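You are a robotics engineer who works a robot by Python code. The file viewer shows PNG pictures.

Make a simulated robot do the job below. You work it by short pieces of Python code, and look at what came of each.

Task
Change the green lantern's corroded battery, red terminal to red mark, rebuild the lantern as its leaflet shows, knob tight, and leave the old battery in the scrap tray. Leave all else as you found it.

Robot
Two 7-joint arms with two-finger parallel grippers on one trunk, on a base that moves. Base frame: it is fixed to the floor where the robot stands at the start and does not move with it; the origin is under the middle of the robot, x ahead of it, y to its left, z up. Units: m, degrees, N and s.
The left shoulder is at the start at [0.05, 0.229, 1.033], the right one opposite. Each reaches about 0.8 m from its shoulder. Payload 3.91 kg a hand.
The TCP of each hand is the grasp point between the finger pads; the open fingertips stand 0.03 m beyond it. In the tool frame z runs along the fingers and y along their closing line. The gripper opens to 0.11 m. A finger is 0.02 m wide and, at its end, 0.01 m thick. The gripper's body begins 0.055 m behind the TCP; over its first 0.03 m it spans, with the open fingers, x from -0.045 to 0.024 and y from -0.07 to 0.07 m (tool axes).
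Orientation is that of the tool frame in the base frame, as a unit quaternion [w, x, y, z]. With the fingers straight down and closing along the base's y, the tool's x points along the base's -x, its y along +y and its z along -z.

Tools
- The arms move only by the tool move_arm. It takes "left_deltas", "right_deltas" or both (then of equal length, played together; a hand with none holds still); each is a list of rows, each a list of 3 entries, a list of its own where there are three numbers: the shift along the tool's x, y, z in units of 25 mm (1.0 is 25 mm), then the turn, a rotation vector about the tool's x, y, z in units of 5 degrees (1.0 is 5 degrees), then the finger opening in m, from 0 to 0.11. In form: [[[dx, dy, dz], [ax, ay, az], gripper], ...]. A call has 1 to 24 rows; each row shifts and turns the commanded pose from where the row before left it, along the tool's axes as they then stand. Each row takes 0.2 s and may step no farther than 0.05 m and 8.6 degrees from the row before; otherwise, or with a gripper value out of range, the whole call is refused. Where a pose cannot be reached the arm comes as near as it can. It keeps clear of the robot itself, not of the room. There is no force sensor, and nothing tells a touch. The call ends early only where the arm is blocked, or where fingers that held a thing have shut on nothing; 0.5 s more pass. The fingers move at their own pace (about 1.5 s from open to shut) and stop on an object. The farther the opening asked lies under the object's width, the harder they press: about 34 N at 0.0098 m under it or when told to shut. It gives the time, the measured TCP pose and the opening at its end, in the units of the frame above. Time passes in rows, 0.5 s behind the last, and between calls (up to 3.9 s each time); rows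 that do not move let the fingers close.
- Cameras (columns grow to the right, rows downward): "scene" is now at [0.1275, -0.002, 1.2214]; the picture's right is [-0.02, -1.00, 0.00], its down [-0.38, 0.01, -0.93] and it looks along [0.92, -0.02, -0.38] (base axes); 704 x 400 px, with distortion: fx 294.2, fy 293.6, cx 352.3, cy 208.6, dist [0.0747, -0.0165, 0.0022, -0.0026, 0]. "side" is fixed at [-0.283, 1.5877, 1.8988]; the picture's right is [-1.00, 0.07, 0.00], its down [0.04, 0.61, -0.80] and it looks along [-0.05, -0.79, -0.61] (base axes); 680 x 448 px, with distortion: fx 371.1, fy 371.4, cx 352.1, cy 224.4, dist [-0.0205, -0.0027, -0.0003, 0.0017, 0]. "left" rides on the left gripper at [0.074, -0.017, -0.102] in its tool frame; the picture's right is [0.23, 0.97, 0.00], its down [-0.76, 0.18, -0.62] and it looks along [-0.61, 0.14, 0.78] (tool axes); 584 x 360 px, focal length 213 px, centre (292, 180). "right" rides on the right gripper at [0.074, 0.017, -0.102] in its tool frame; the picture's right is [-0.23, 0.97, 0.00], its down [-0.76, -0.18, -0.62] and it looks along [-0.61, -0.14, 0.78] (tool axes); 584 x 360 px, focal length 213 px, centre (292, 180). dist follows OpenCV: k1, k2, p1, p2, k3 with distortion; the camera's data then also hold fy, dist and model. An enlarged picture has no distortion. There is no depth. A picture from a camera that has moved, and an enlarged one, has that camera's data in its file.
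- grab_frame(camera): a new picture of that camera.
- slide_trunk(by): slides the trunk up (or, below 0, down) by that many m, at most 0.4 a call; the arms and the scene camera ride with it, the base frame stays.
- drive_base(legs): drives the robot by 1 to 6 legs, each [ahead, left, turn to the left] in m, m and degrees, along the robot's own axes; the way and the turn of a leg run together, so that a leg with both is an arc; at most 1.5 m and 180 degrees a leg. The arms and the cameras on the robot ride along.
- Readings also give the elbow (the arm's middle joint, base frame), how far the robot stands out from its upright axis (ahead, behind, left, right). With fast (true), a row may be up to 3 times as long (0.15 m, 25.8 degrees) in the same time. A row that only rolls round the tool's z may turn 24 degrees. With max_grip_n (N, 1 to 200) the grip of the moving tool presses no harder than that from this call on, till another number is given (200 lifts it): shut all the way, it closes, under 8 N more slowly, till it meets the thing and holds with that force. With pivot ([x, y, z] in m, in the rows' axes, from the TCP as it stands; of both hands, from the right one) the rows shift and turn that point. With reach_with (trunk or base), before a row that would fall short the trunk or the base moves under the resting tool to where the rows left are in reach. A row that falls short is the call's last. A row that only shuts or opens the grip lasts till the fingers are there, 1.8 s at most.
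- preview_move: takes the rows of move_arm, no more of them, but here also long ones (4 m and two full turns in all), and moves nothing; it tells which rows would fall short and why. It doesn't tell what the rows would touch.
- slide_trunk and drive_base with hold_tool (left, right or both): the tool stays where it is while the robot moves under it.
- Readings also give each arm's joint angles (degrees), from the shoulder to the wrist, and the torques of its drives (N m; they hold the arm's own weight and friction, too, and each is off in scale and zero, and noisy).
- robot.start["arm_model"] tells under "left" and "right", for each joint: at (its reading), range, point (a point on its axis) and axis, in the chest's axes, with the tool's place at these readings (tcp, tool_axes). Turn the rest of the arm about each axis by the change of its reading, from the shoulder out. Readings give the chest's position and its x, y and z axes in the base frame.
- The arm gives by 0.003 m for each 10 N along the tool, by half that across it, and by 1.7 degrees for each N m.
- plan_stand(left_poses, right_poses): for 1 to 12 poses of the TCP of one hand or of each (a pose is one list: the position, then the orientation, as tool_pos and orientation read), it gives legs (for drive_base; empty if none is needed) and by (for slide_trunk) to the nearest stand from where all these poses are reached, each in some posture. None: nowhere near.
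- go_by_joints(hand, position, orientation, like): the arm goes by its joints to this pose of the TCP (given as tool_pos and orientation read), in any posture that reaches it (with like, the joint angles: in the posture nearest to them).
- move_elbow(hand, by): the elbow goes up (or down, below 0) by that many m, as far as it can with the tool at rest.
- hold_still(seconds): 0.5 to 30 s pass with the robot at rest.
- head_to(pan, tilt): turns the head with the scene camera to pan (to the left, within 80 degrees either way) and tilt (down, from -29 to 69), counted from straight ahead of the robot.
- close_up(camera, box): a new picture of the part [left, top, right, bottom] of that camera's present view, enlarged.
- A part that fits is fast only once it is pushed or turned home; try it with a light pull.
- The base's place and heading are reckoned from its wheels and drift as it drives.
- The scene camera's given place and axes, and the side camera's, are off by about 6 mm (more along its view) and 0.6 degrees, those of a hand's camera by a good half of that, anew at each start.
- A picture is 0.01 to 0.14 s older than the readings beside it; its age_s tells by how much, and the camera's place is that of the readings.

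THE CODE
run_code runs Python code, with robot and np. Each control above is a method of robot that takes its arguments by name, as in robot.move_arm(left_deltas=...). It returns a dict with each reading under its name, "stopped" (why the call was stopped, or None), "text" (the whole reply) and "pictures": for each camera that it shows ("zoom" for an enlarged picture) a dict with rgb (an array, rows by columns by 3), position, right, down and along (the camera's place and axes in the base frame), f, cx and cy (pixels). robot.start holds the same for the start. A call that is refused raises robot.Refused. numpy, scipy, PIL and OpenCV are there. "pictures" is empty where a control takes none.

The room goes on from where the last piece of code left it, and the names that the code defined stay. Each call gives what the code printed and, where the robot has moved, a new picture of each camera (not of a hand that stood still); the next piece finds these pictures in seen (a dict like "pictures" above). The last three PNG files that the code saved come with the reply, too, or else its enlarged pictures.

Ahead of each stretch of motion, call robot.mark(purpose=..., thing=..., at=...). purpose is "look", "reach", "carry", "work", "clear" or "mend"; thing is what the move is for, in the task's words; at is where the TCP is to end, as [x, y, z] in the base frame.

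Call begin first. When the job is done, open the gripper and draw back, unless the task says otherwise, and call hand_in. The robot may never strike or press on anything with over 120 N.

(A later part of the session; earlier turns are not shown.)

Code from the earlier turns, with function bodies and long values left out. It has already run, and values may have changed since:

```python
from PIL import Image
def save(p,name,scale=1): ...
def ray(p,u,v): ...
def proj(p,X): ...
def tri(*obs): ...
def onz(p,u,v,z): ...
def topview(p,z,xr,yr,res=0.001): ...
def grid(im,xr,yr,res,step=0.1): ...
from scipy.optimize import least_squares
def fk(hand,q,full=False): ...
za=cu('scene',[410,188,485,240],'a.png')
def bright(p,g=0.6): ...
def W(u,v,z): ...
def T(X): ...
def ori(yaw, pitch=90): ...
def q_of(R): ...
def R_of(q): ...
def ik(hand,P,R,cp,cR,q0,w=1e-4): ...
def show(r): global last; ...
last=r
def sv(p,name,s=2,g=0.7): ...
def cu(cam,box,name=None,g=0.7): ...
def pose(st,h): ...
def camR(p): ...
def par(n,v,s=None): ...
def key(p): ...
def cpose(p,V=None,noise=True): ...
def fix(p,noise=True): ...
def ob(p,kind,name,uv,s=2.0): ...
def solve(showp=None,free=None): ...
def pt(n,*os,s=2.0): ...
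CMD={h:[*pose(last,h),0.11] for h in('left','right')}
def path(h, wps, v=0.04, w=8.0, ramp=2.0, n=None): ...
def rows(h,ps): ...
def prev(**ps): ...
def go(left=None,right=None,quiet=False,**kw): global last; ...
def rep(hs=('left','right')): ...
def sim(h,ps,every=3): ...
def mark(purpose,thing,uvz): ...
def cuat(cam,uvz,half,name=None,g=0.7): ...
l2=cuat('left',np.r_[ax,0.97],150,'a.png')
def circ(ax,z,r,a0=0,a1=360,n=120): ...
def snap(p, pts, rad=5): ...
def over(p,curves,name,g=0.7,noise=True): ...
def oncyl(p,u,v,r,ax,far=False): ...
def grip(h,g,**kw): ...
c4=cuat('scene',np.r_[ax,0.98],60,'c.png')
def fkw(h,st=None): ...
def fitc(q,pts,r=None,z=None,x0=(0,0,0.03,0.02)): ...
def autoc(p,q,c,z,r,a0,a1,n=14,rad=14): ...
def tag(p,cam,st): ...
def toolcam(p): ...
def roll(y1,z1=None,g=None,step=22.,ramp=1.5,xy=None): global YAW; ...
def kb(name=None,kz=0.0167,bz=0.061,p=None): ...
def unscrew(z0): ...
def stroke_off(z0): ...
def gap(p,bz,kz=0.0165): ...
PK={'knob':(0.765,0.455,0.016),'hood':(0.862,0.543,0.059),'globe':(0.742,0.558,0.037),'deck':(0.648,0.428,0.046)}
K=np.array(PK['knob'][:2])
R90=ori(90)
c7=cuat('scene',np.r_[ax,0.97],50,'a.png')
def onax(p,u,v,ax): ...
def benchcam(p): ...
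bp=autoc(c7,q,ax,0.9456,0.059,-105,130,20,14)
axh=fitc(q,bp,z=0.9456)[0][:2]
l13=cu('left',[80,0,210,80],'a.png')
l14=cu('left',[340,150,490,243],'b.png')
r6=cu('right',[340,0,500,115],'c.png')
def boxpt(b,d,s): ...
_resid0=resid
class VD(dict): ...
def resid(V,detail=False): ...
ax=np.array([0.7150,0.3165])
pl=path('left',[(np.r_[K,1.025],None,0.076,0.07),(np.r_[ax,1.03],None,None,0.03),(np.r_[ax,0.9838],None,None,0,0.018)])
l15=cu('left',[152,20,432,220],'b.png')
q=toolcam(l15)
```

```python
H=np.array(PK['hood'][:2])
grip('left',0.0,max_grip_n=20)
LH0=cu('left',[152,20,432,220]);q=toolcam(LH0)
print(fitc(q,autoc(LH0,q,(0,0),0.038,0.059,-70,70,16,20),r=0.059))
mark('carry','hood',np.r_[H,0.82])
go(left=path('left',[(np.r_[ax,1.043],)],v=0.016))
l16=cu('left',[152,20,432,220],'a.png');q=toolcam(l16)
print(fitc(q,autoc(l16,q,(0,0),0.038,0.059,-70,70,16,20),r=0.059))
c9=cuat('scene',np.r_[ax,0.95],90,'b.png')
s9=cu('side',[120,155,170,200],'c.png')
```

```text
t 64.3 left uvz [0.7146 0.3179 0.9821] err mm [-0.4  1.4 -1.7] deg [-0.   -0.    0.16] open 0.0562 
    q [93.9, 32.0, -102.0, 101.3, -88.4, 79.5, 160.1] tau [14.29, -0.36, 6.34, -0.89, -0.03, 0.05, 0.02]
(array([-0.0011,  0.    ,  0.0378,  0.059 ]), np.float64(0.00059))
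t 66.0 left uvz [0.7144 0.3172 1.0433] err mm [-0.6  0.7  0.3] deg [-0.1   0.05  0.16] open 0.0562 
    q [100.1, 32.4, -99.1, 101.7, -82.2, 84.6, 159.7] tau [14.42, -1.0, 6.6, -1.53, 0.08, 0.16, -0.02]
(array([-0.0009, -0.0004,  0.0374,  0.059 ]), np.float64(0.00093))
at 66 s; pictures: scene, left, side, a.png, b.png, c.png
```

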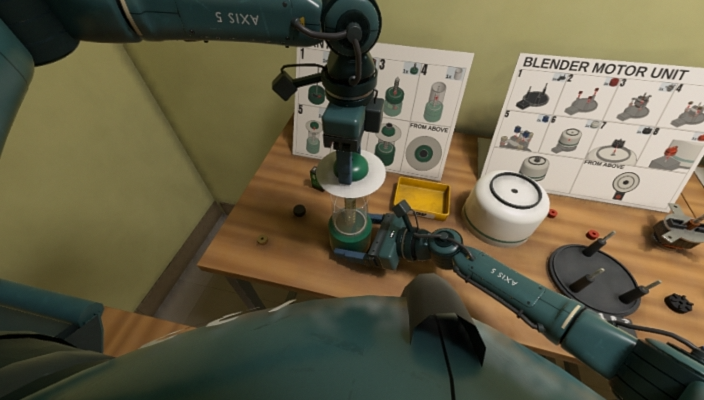

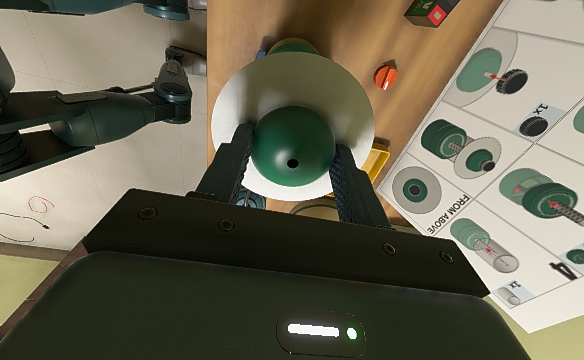

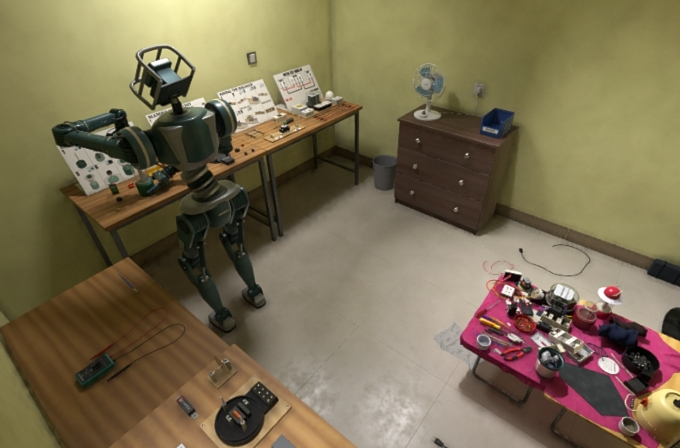

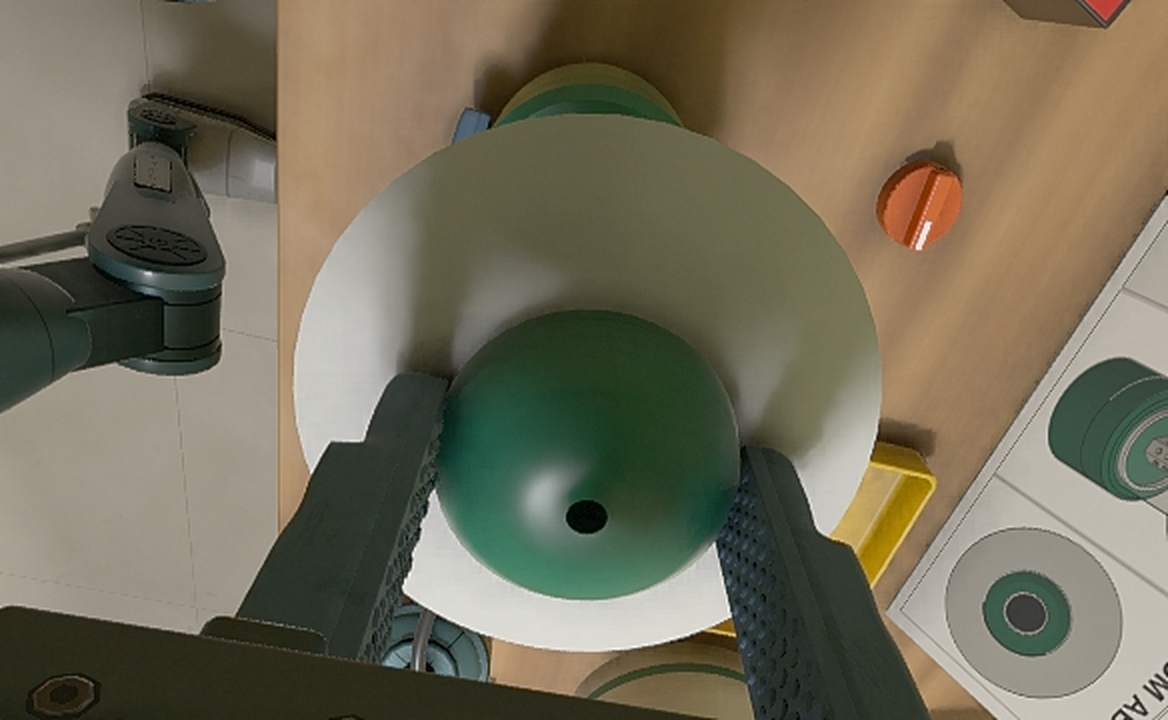

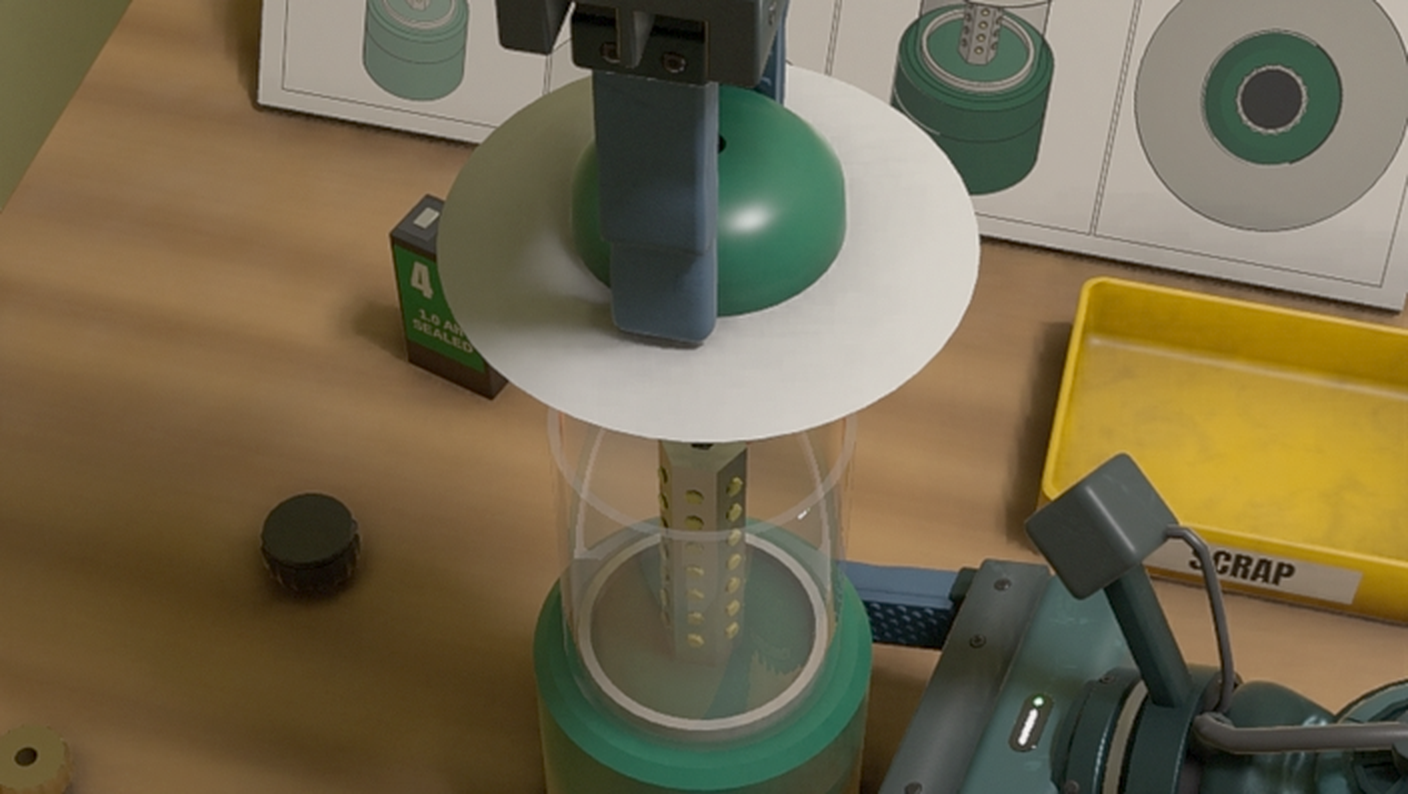

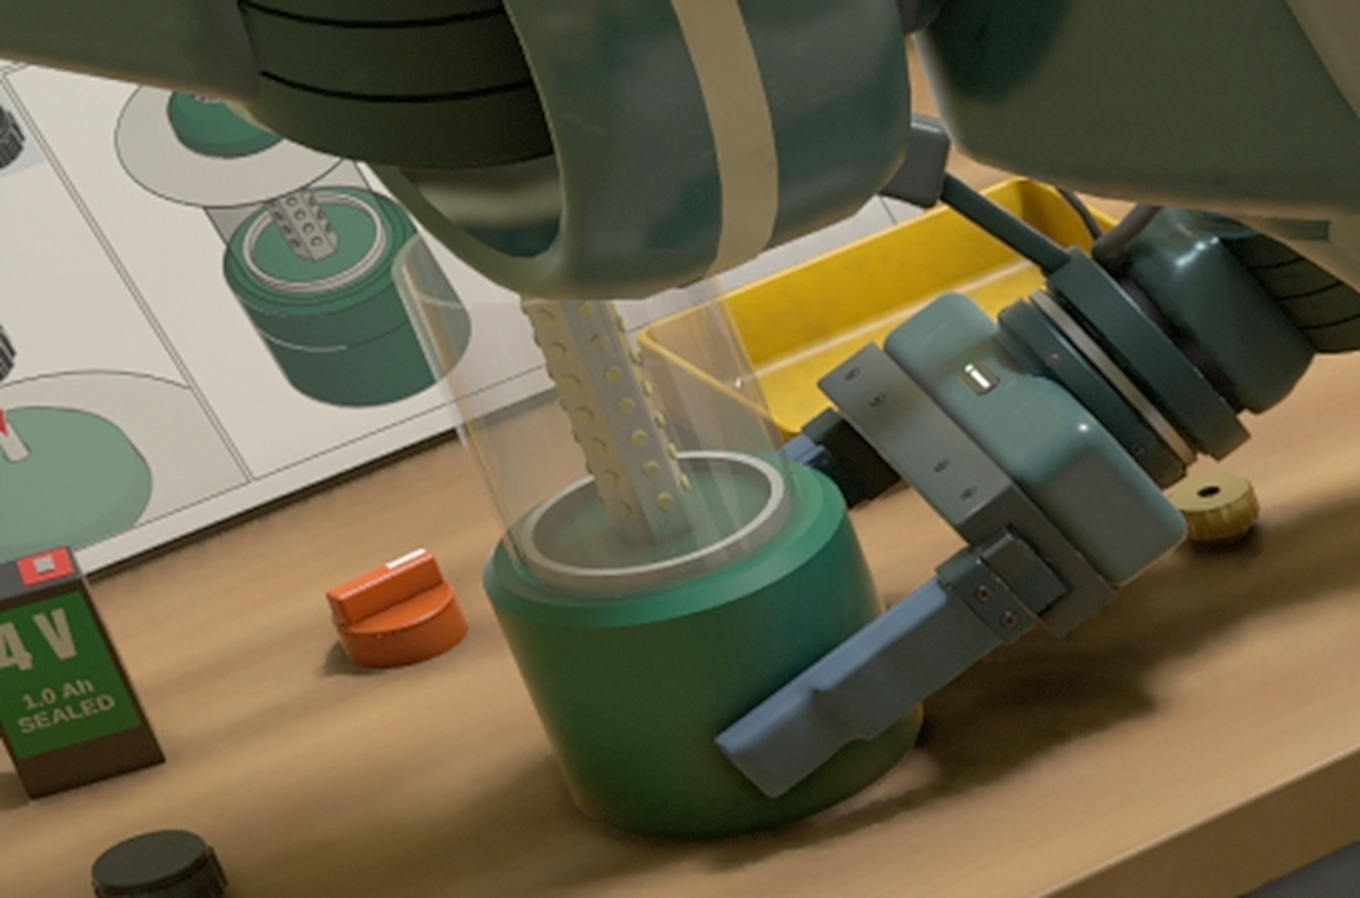

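```python
pl=path('left',[(np.r_[H,1.04],None,None,0.12),(np.r_[H,0.835],)])
prev(left=pl)
go(left=pl)
c10=cuat('scene',np.r_[ax,0.925],65,'a.png')
s10=cu('side',[75,165,120,205],'b.png')
r7=cu('right',[240,0,420,110],'c.png')
```

```text
every row is in reach
t 69.3 left uvz [0.8626 0.5428 0.8358] err mm [ 0.6 -0.2  0.8] deg [-0.   -0.    0.16] open 0.0562 
    q [75.4, 31.6, -102.2, 43.2, -83.9, 67.4, 103.1] tau [17.41, 1.43, 4.05, -1.11, -0.01, 0.13, 0.04]
at 69 s; pictures: scene, left, side, a.png, b.png, c.png
```

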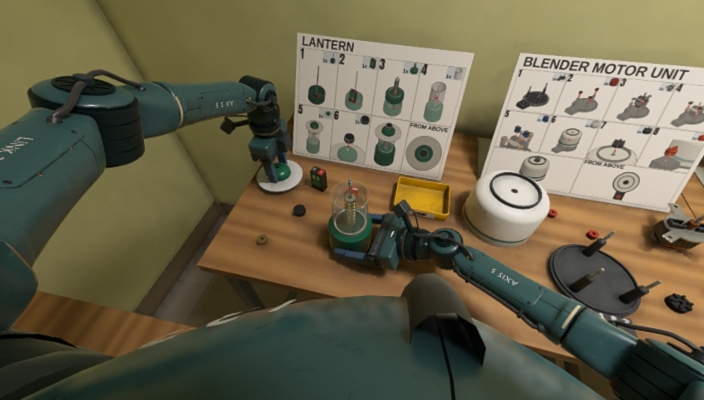

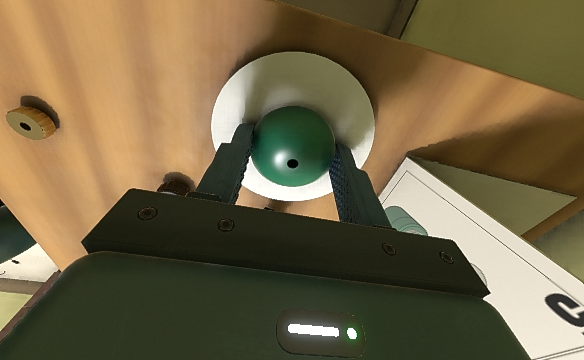

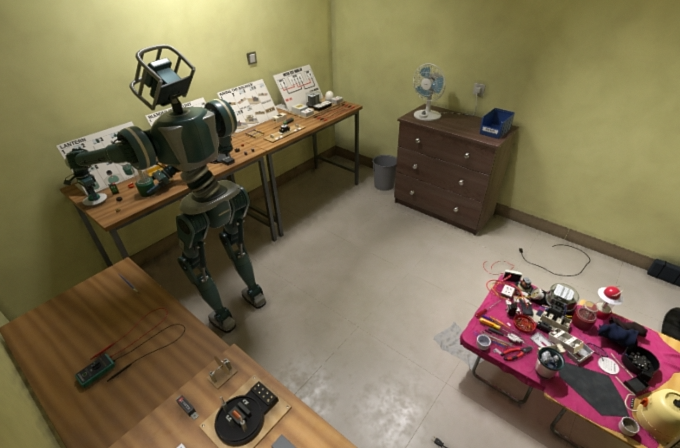

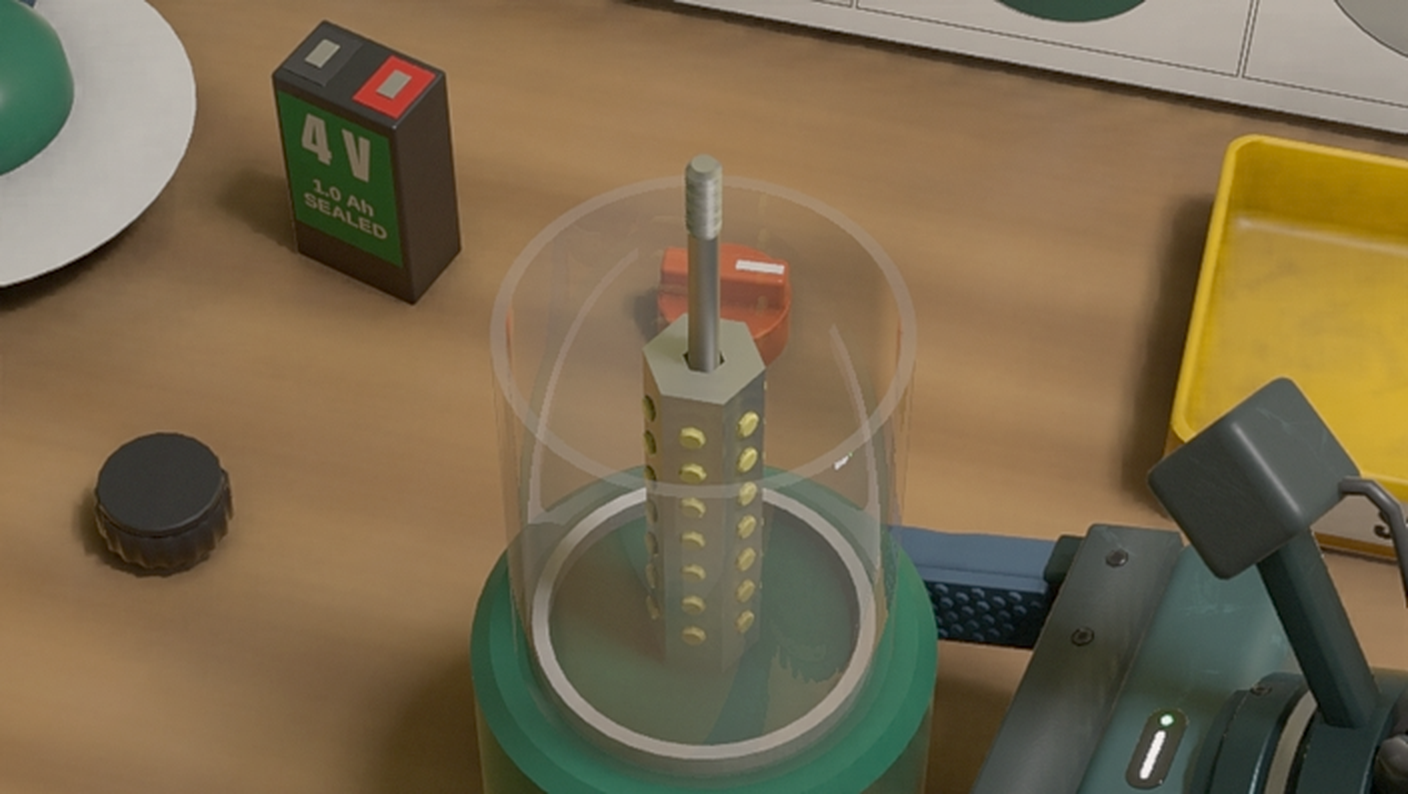

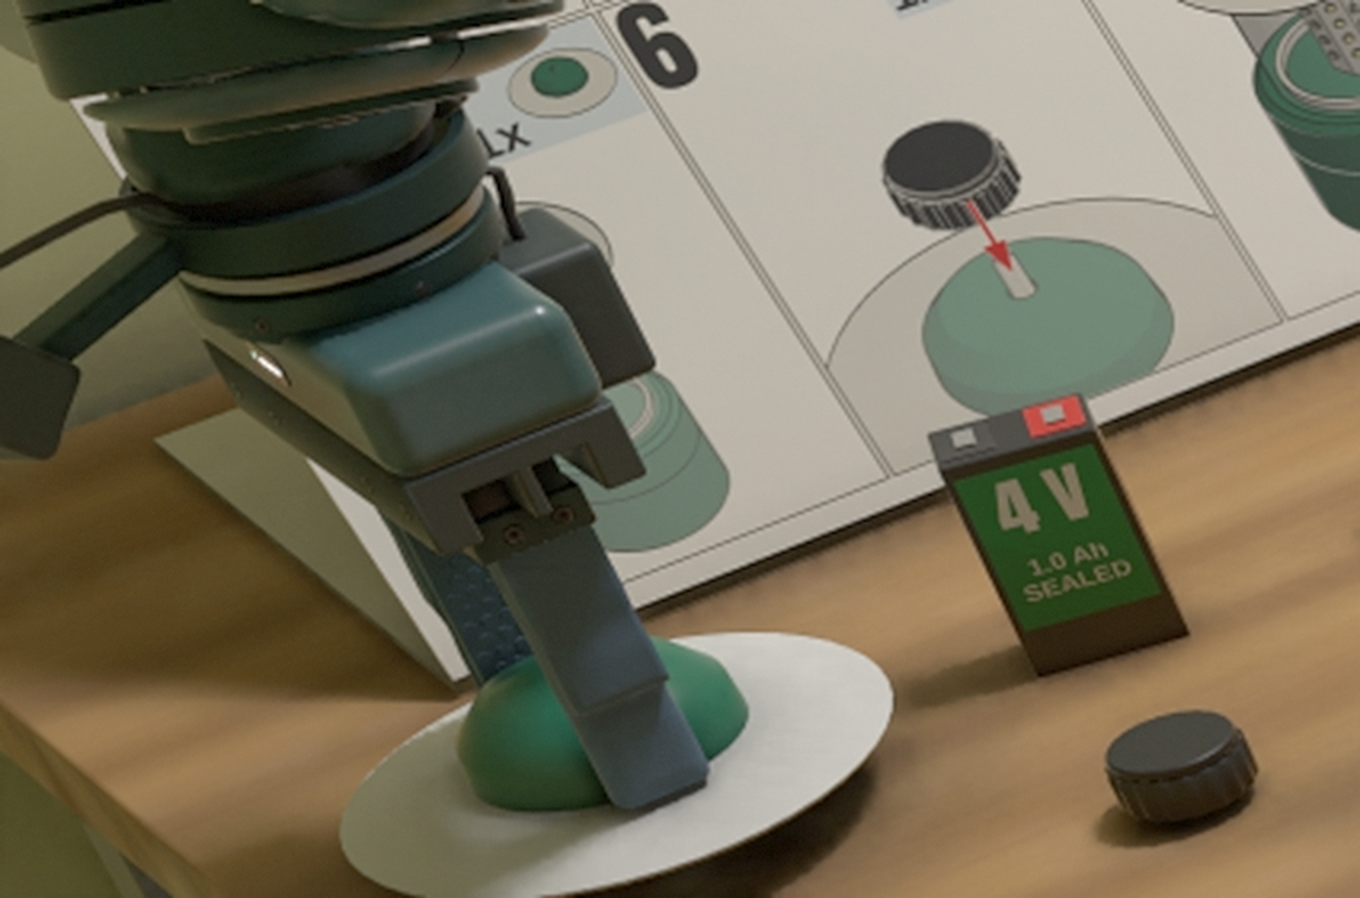

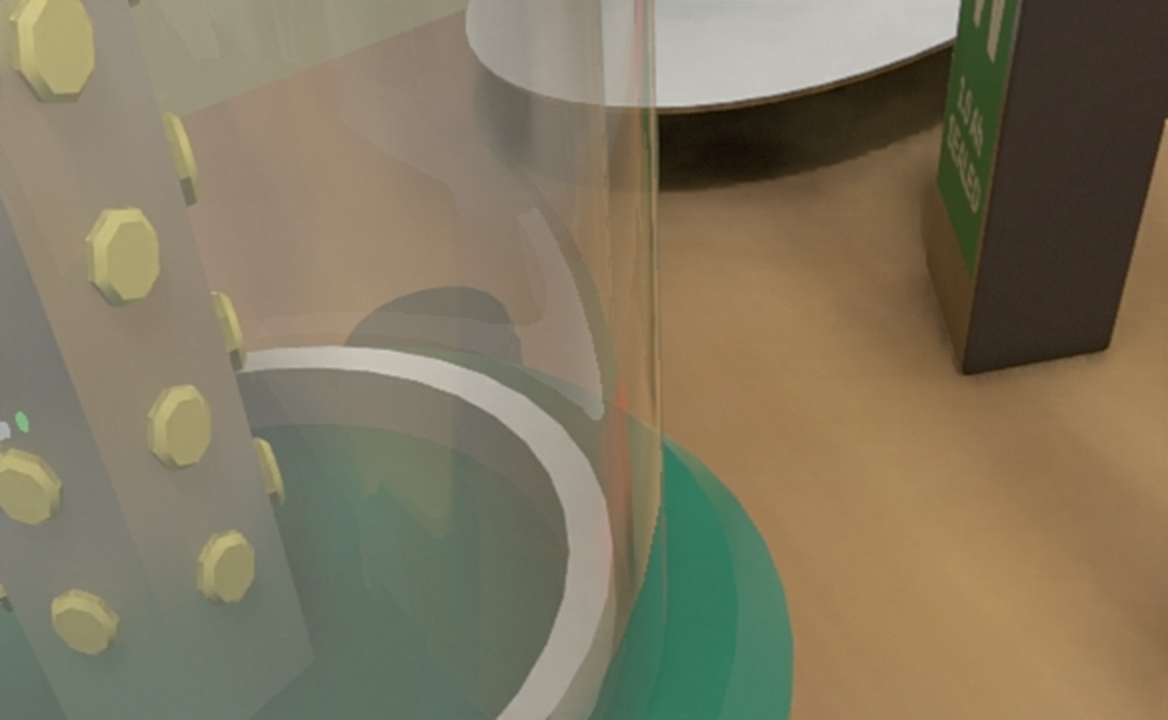

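```python
q=benchcam(c10)
def fitzr(q,pts,c,x0=(0.9,0.03)):
    s=least_squares(lambda x:[np.linalg.norm(onz(q,u/2,v/2,x[0])[:2]-c)-x[1] for u,v in pts],x0,x_scale=1e-3);return s.x,s.fun.std().round(5)
print('globe outer',fitzr(q,[(490,335),(917,335),(705,498),(670,176),(740,177)],ax))
print('globe inner',fitzr(q,[(506,335),(901,335),(705,485),(670,188),(740,189)],ax))
print('ring',fitzr(q,snap(c10,[(532,620),(875,620),(704,758),(590,515),(820,517)]),ax))
hx=[(689,313),(746,324),(765,369),(722,404),(662,393),(643,348)]
cen=np.mean(hx,0);zt_=onax(c10,*cen,ax);print('tower top',zt_,'rod tip',onax(c10,703.5,165,ax))
hp=np.array([onz(q,u/2,v/2,zt_[2])[:2] for u,v in hx]);hp-=hp.mean(0)
print(np.linalg.norm(hp,axis=1),np.degrees(np.arctan2(hp[:,1],hp[:,0]))%60)
print('hole',[onz(q,u/2,v/2,zt_[2])[:2]-ax for u,v in[(684,357),(724,360)]])
sv(cu('scene',[298,112,345,156]),'a.png')
```

```text
globe outer (array([0.944, 0.037]), np.float64(0.00025))
globe inner (array([0.9439, 0.0342]), np.float64(0.00025))
ring (array([0.8589, 0.0335]), np.float64(0.00032))
tower top [-0.      0.0002  0.9362] rod tip [-0.0001  0.0003  0.9852]
[0.0109 0.0108 0.0109 0.0108 0.0108 0.0111] [28.0854 30.5443 30.2121 29.6714 30.3282 31.0881]
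hole [array([-0.0005,  0.0038]), array([ 0.0004, -0.0032])]
at 69 s; pictures: a.png
```

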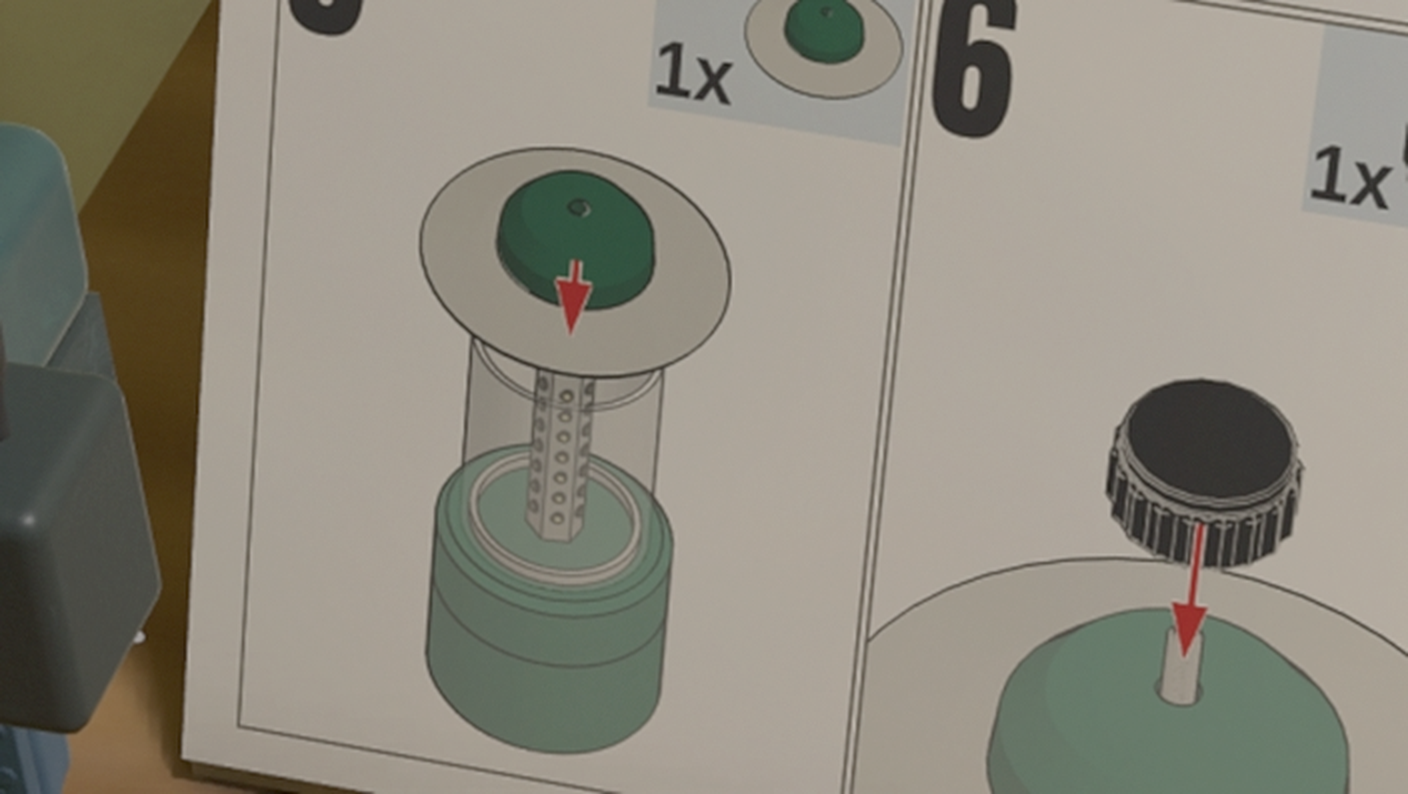

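```python
def brimfit(p,z,c=(0,0),rad=20):
    q=toolcam(p)
    bp=np.r_[autoc(p,q,c,z,0.059,-78,78,22,rad),autoc(p,q,c,z,0.059,158,200,8,rad)];bp=bp[bp[:,1]>10]
    for _ in range(4):
        b,s_=fitc(q,bp,r=0.059);e=np.array([abs(np.linalg.norm(onz(q,u/2,v/2,b[2])[:2]-b[:2])-.059) for u,v in bp]);bp=bp[e<max(2*s_,0.00015)]
    print('brim in tool',(b[:3]*1e3).round(2),s_,len(bp));return b
brimfit(l15,.038);brimfit(LH0,.038);brimfit(l16,.038)
go(left=path('left',[(np.r_[H,0.8215],)],v=0.006))
l17=cu('left',[152,20,432,220]);brimfit(l17,.038)
r8=cu('right',[240,0,420,110],'c.png')
c11=cuat('scene',np.r_[H,0.80],50,'a.png');q=benchcam(c11)
bp=autoc(c11,q,H,0.784,0.059,100,340,20,14);print(fitc(q,bp,r=0.059,x0=(*H,0.78,0.059)),fitzr(q,bp,H+[0,-0.001]))
```

```text
brim in tool [-1.13 -0.86 37.04] 5e-05 27
brim in tool [-1.46 -0.05 36.82] 4e-05 25
brim in tool [-1.46 -0.02 36.91] 5e-05 25
t 70.4 left uvz [0.8622 0.5435 0.8228] err mm [0.2 0.5 1.3] deg [-0.1   0.05  0.16] open 0.0562 
    q [73.8, 30.0, -101.9, 40.0, -83.5, 66.5, 101.5] tau [14.3, 1.05, 3.12, -1.64, -0.18, -0.13, 0.01]
brim in tool [-1.45 -0.05 36.8 ] 4e-05 28
(array([0.8618, 0.5421, 0.787 , 0.059 ]), np.float64(5e-05)) (array([1.3599, 0.584 ]), np.float64(0.0))
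at 70 s; pictures: scene, left, side, c.png, a.png
```

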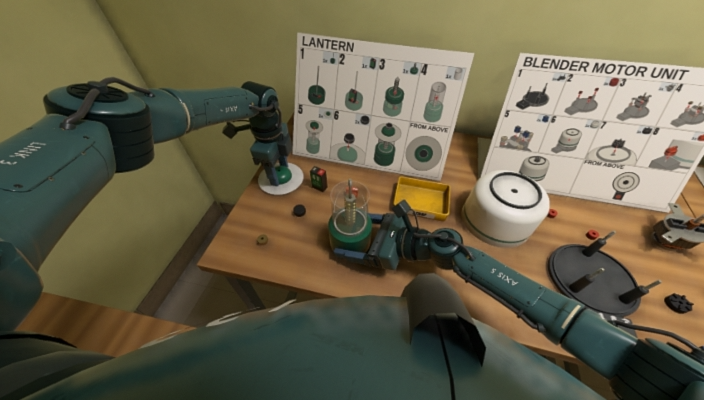

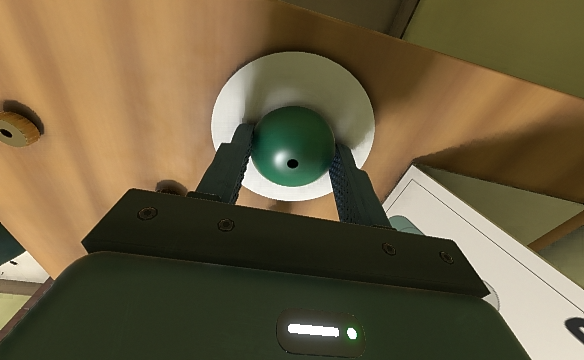

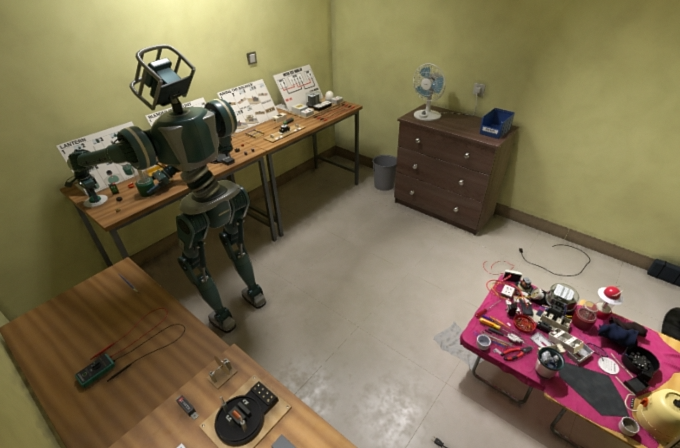

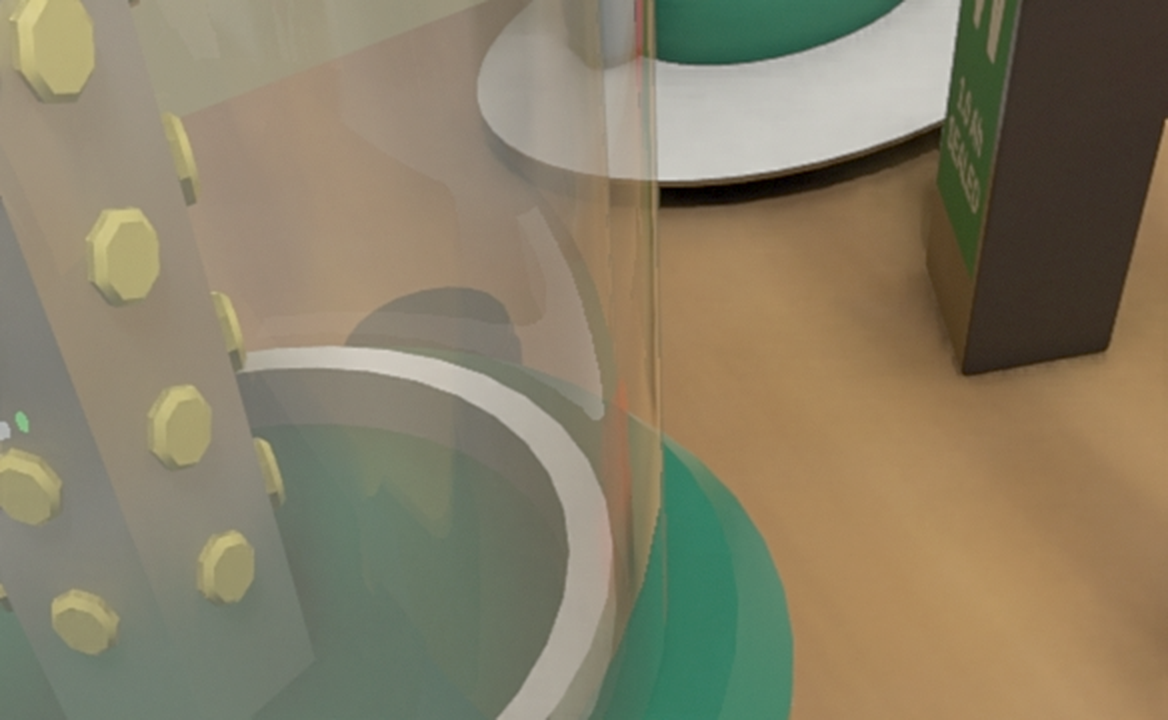

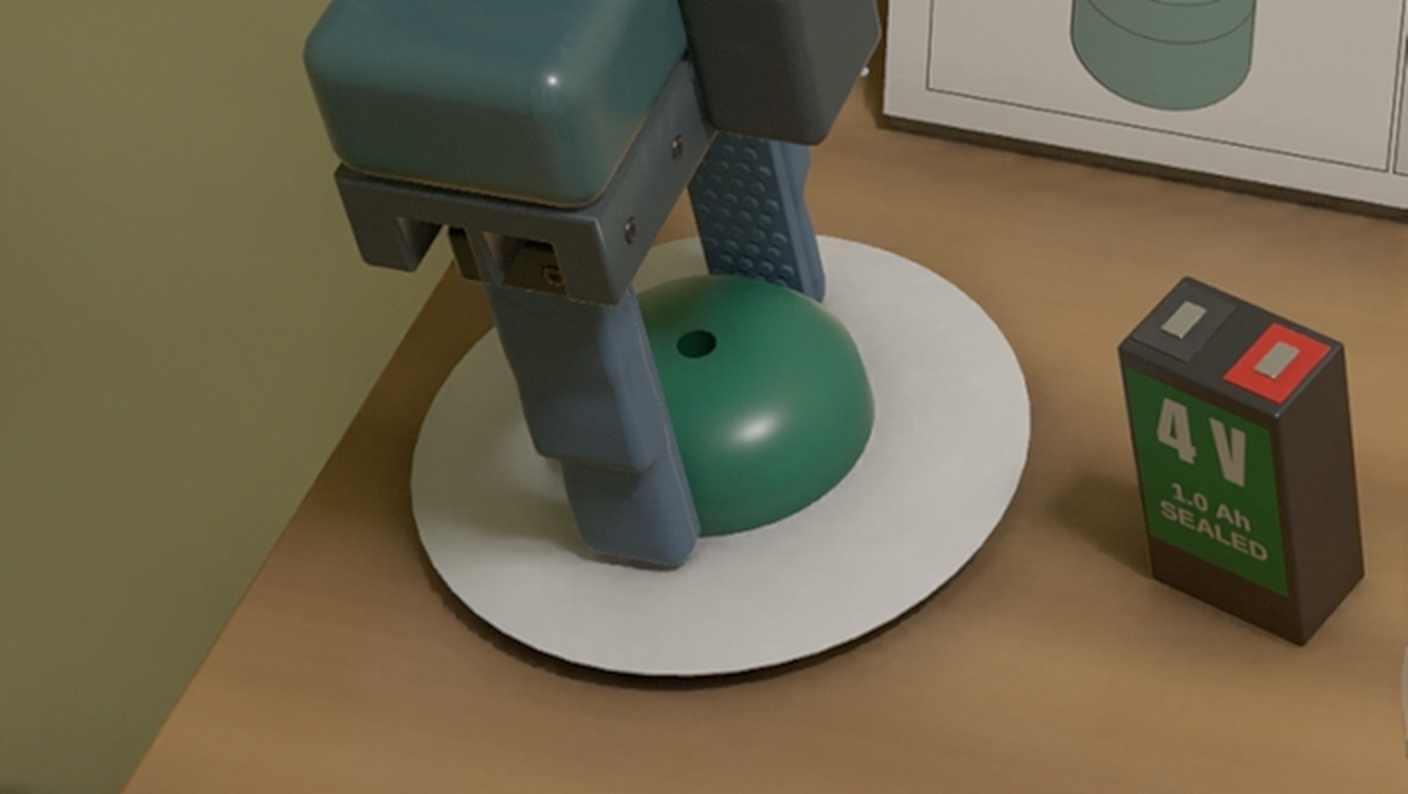

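```python
CMD['left'][0]=CMD['left'][0]+W(0.0003,0.0007,-0.0003)   # bookkeeping only: mean offset of the readings
K=K+[0.0003,0.0007];H=H+[0.0003,0.0007]
ax=np.array([0.7149,0.3163])
mark('clear','hood',np.r_[H,0.86])
go(left=[(W(*H,0.823),R90,0.076)]*3,quiet=True)
LH1=cu('left',[152,20,432,220]);brimfit(LH1,.037);rep(['left'])
mark('reach','globe',np.r_[ax,0.947])
pl=path('left',[(np.r_[H,1.02],None,0.092,0.12),(np.r_[ax,1.03],None,None,0.04),(np.r_[ax,0.947],None,None,0,0.02)])
go(left=pl)
l18=cu('left',[152,20,432,220],'a.png')
c12=cuat('scene',np.r_[ax,0.925],65,'b.png')
```

```text
brim in tool [-1.32  0.87 36.68] 6e-05 30
t 71.1 left uvz [0.8606 0.5435 0.8223] err mm [-1.7 -0.2 -0.7] deg [-0.06  0.15  0.16] open 0.0761 
    q [73.9, 30.4, -102.0, 40.8, -83.6, 66.5, 102.0] tau [17.2, 1.53, 3.88, -1.05, -0.01, 0.04, 0.04]
t 75.2 left uvz [0.7138 0.3166 0.9471] err mm [-1.1  0.3  0.1] deg [-0.05 -0.1   0.16] open 0.0921 
    q [90.2, 31.0, -104.4, 100.0, -92.3, 75.8, 160.7] tau [14.47, -0.05, 6.24, -0.27, -0.08, 0.05, 0.05]
at 75 s; pictures: scene, left, side, a.png, b.png
```

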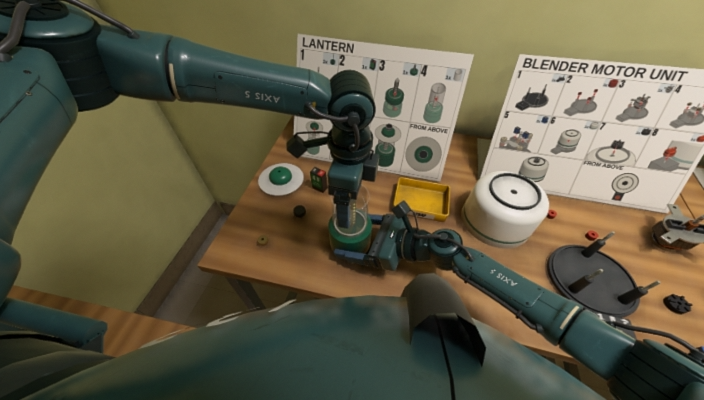

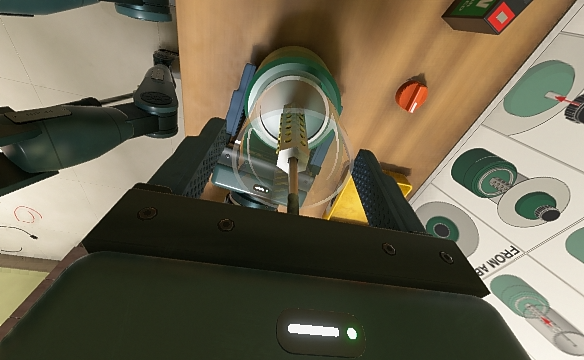

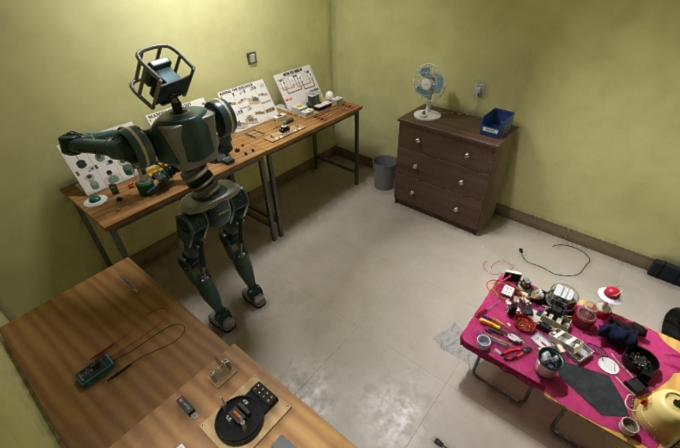

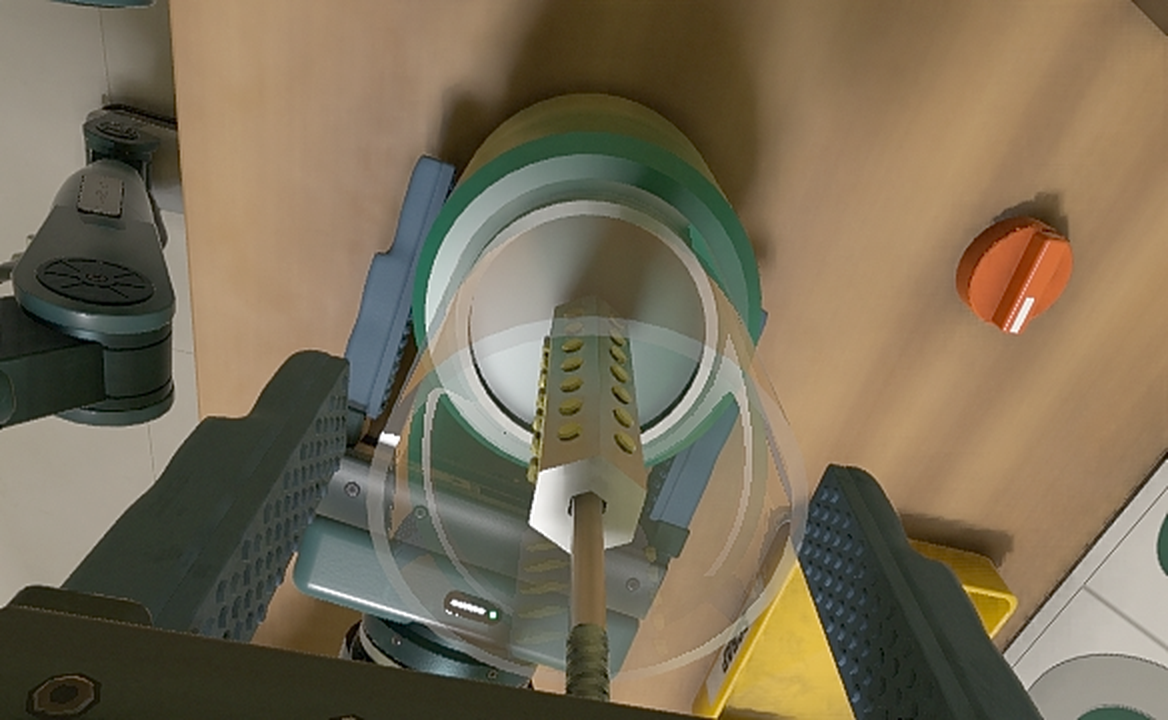

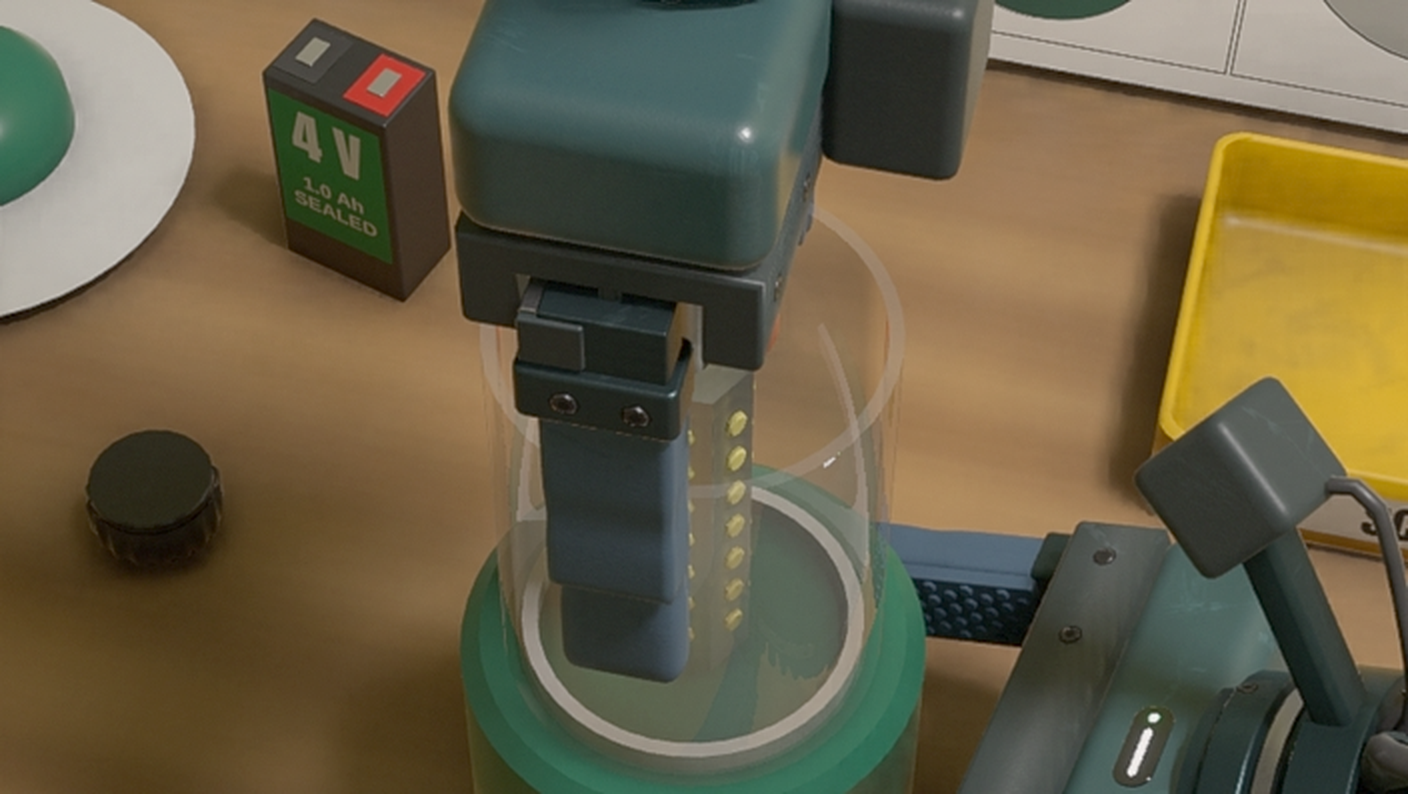

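```python
q=toolcam(l18)
print('rim',fitc(q,snap(l18,[(368,505),(400,400),(480,337),(680,333),(770,395),(808,495),(400,590),(500,658),(680,660),(760,612)],8),r=0.037))
print('shoulder',fitc(q,autoc(l18,q,(0,0),0.0965,0.0459,-80,80,14,10),r=0.0459))
G=np.array(PK['globe'][:2])
grip('left',0.0,max_grip_n=12)
LG0=cu('left',[152,20,432,220])
assert 0.068<last['left_opening']<0.078
mark('carry','globe',np.r_[G,0.873])
pl=path('left',[(np.r_[ax,0.965],None,None,0,0.012),(np.r_[ax,1.125],None,None,0.03),(np.r_[G,1.11],None,None,0.11),(np.r_[G,0.89],),(np.r_[G,0.8725],None,None,0,0.008)])
go(left=pl)
l19=cu('left',[152,20,432,220],'a.png')
c13=cuat('scene',np.r_[G,0.83],65,'b.png')
```

```text
rim (array([ 0.0013, -0.0001,  0.0038,  0.037 ]), np.float64(0.00092))
shoulder (array([0.    , 0.0006, 0.1013, 0.0459]), np.float64(0.00079))
t 76.9 left uvz [0.7142 0.3166 0.9469] err mm [-0.7  0.3 -0.1] deg [-0.05 -0.1   0.16] open 0.0743 
    q [90.2, 31.0, -104.4, 99.9, -92.3, 75.8, 160.7] tau [14.33, -0.23, 6.35, -0.38, -0.03, 0.05, 0.03]
t 81.7 left uvz [0.7429 0.56   0.8733] err mm [0.9 2.  0.8] deg [-0.05 -0.1   0.16] open 0.0742 
    q [83.2, 58.1, -107.8, 89.4, -93.6, 66.4, 124.1] tau [12.61, 0.66, 6.18, -0.49, 0.01, 0.04, 0.02]
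at 82 s; pictures: scene, left, side, a.png, b.png
```

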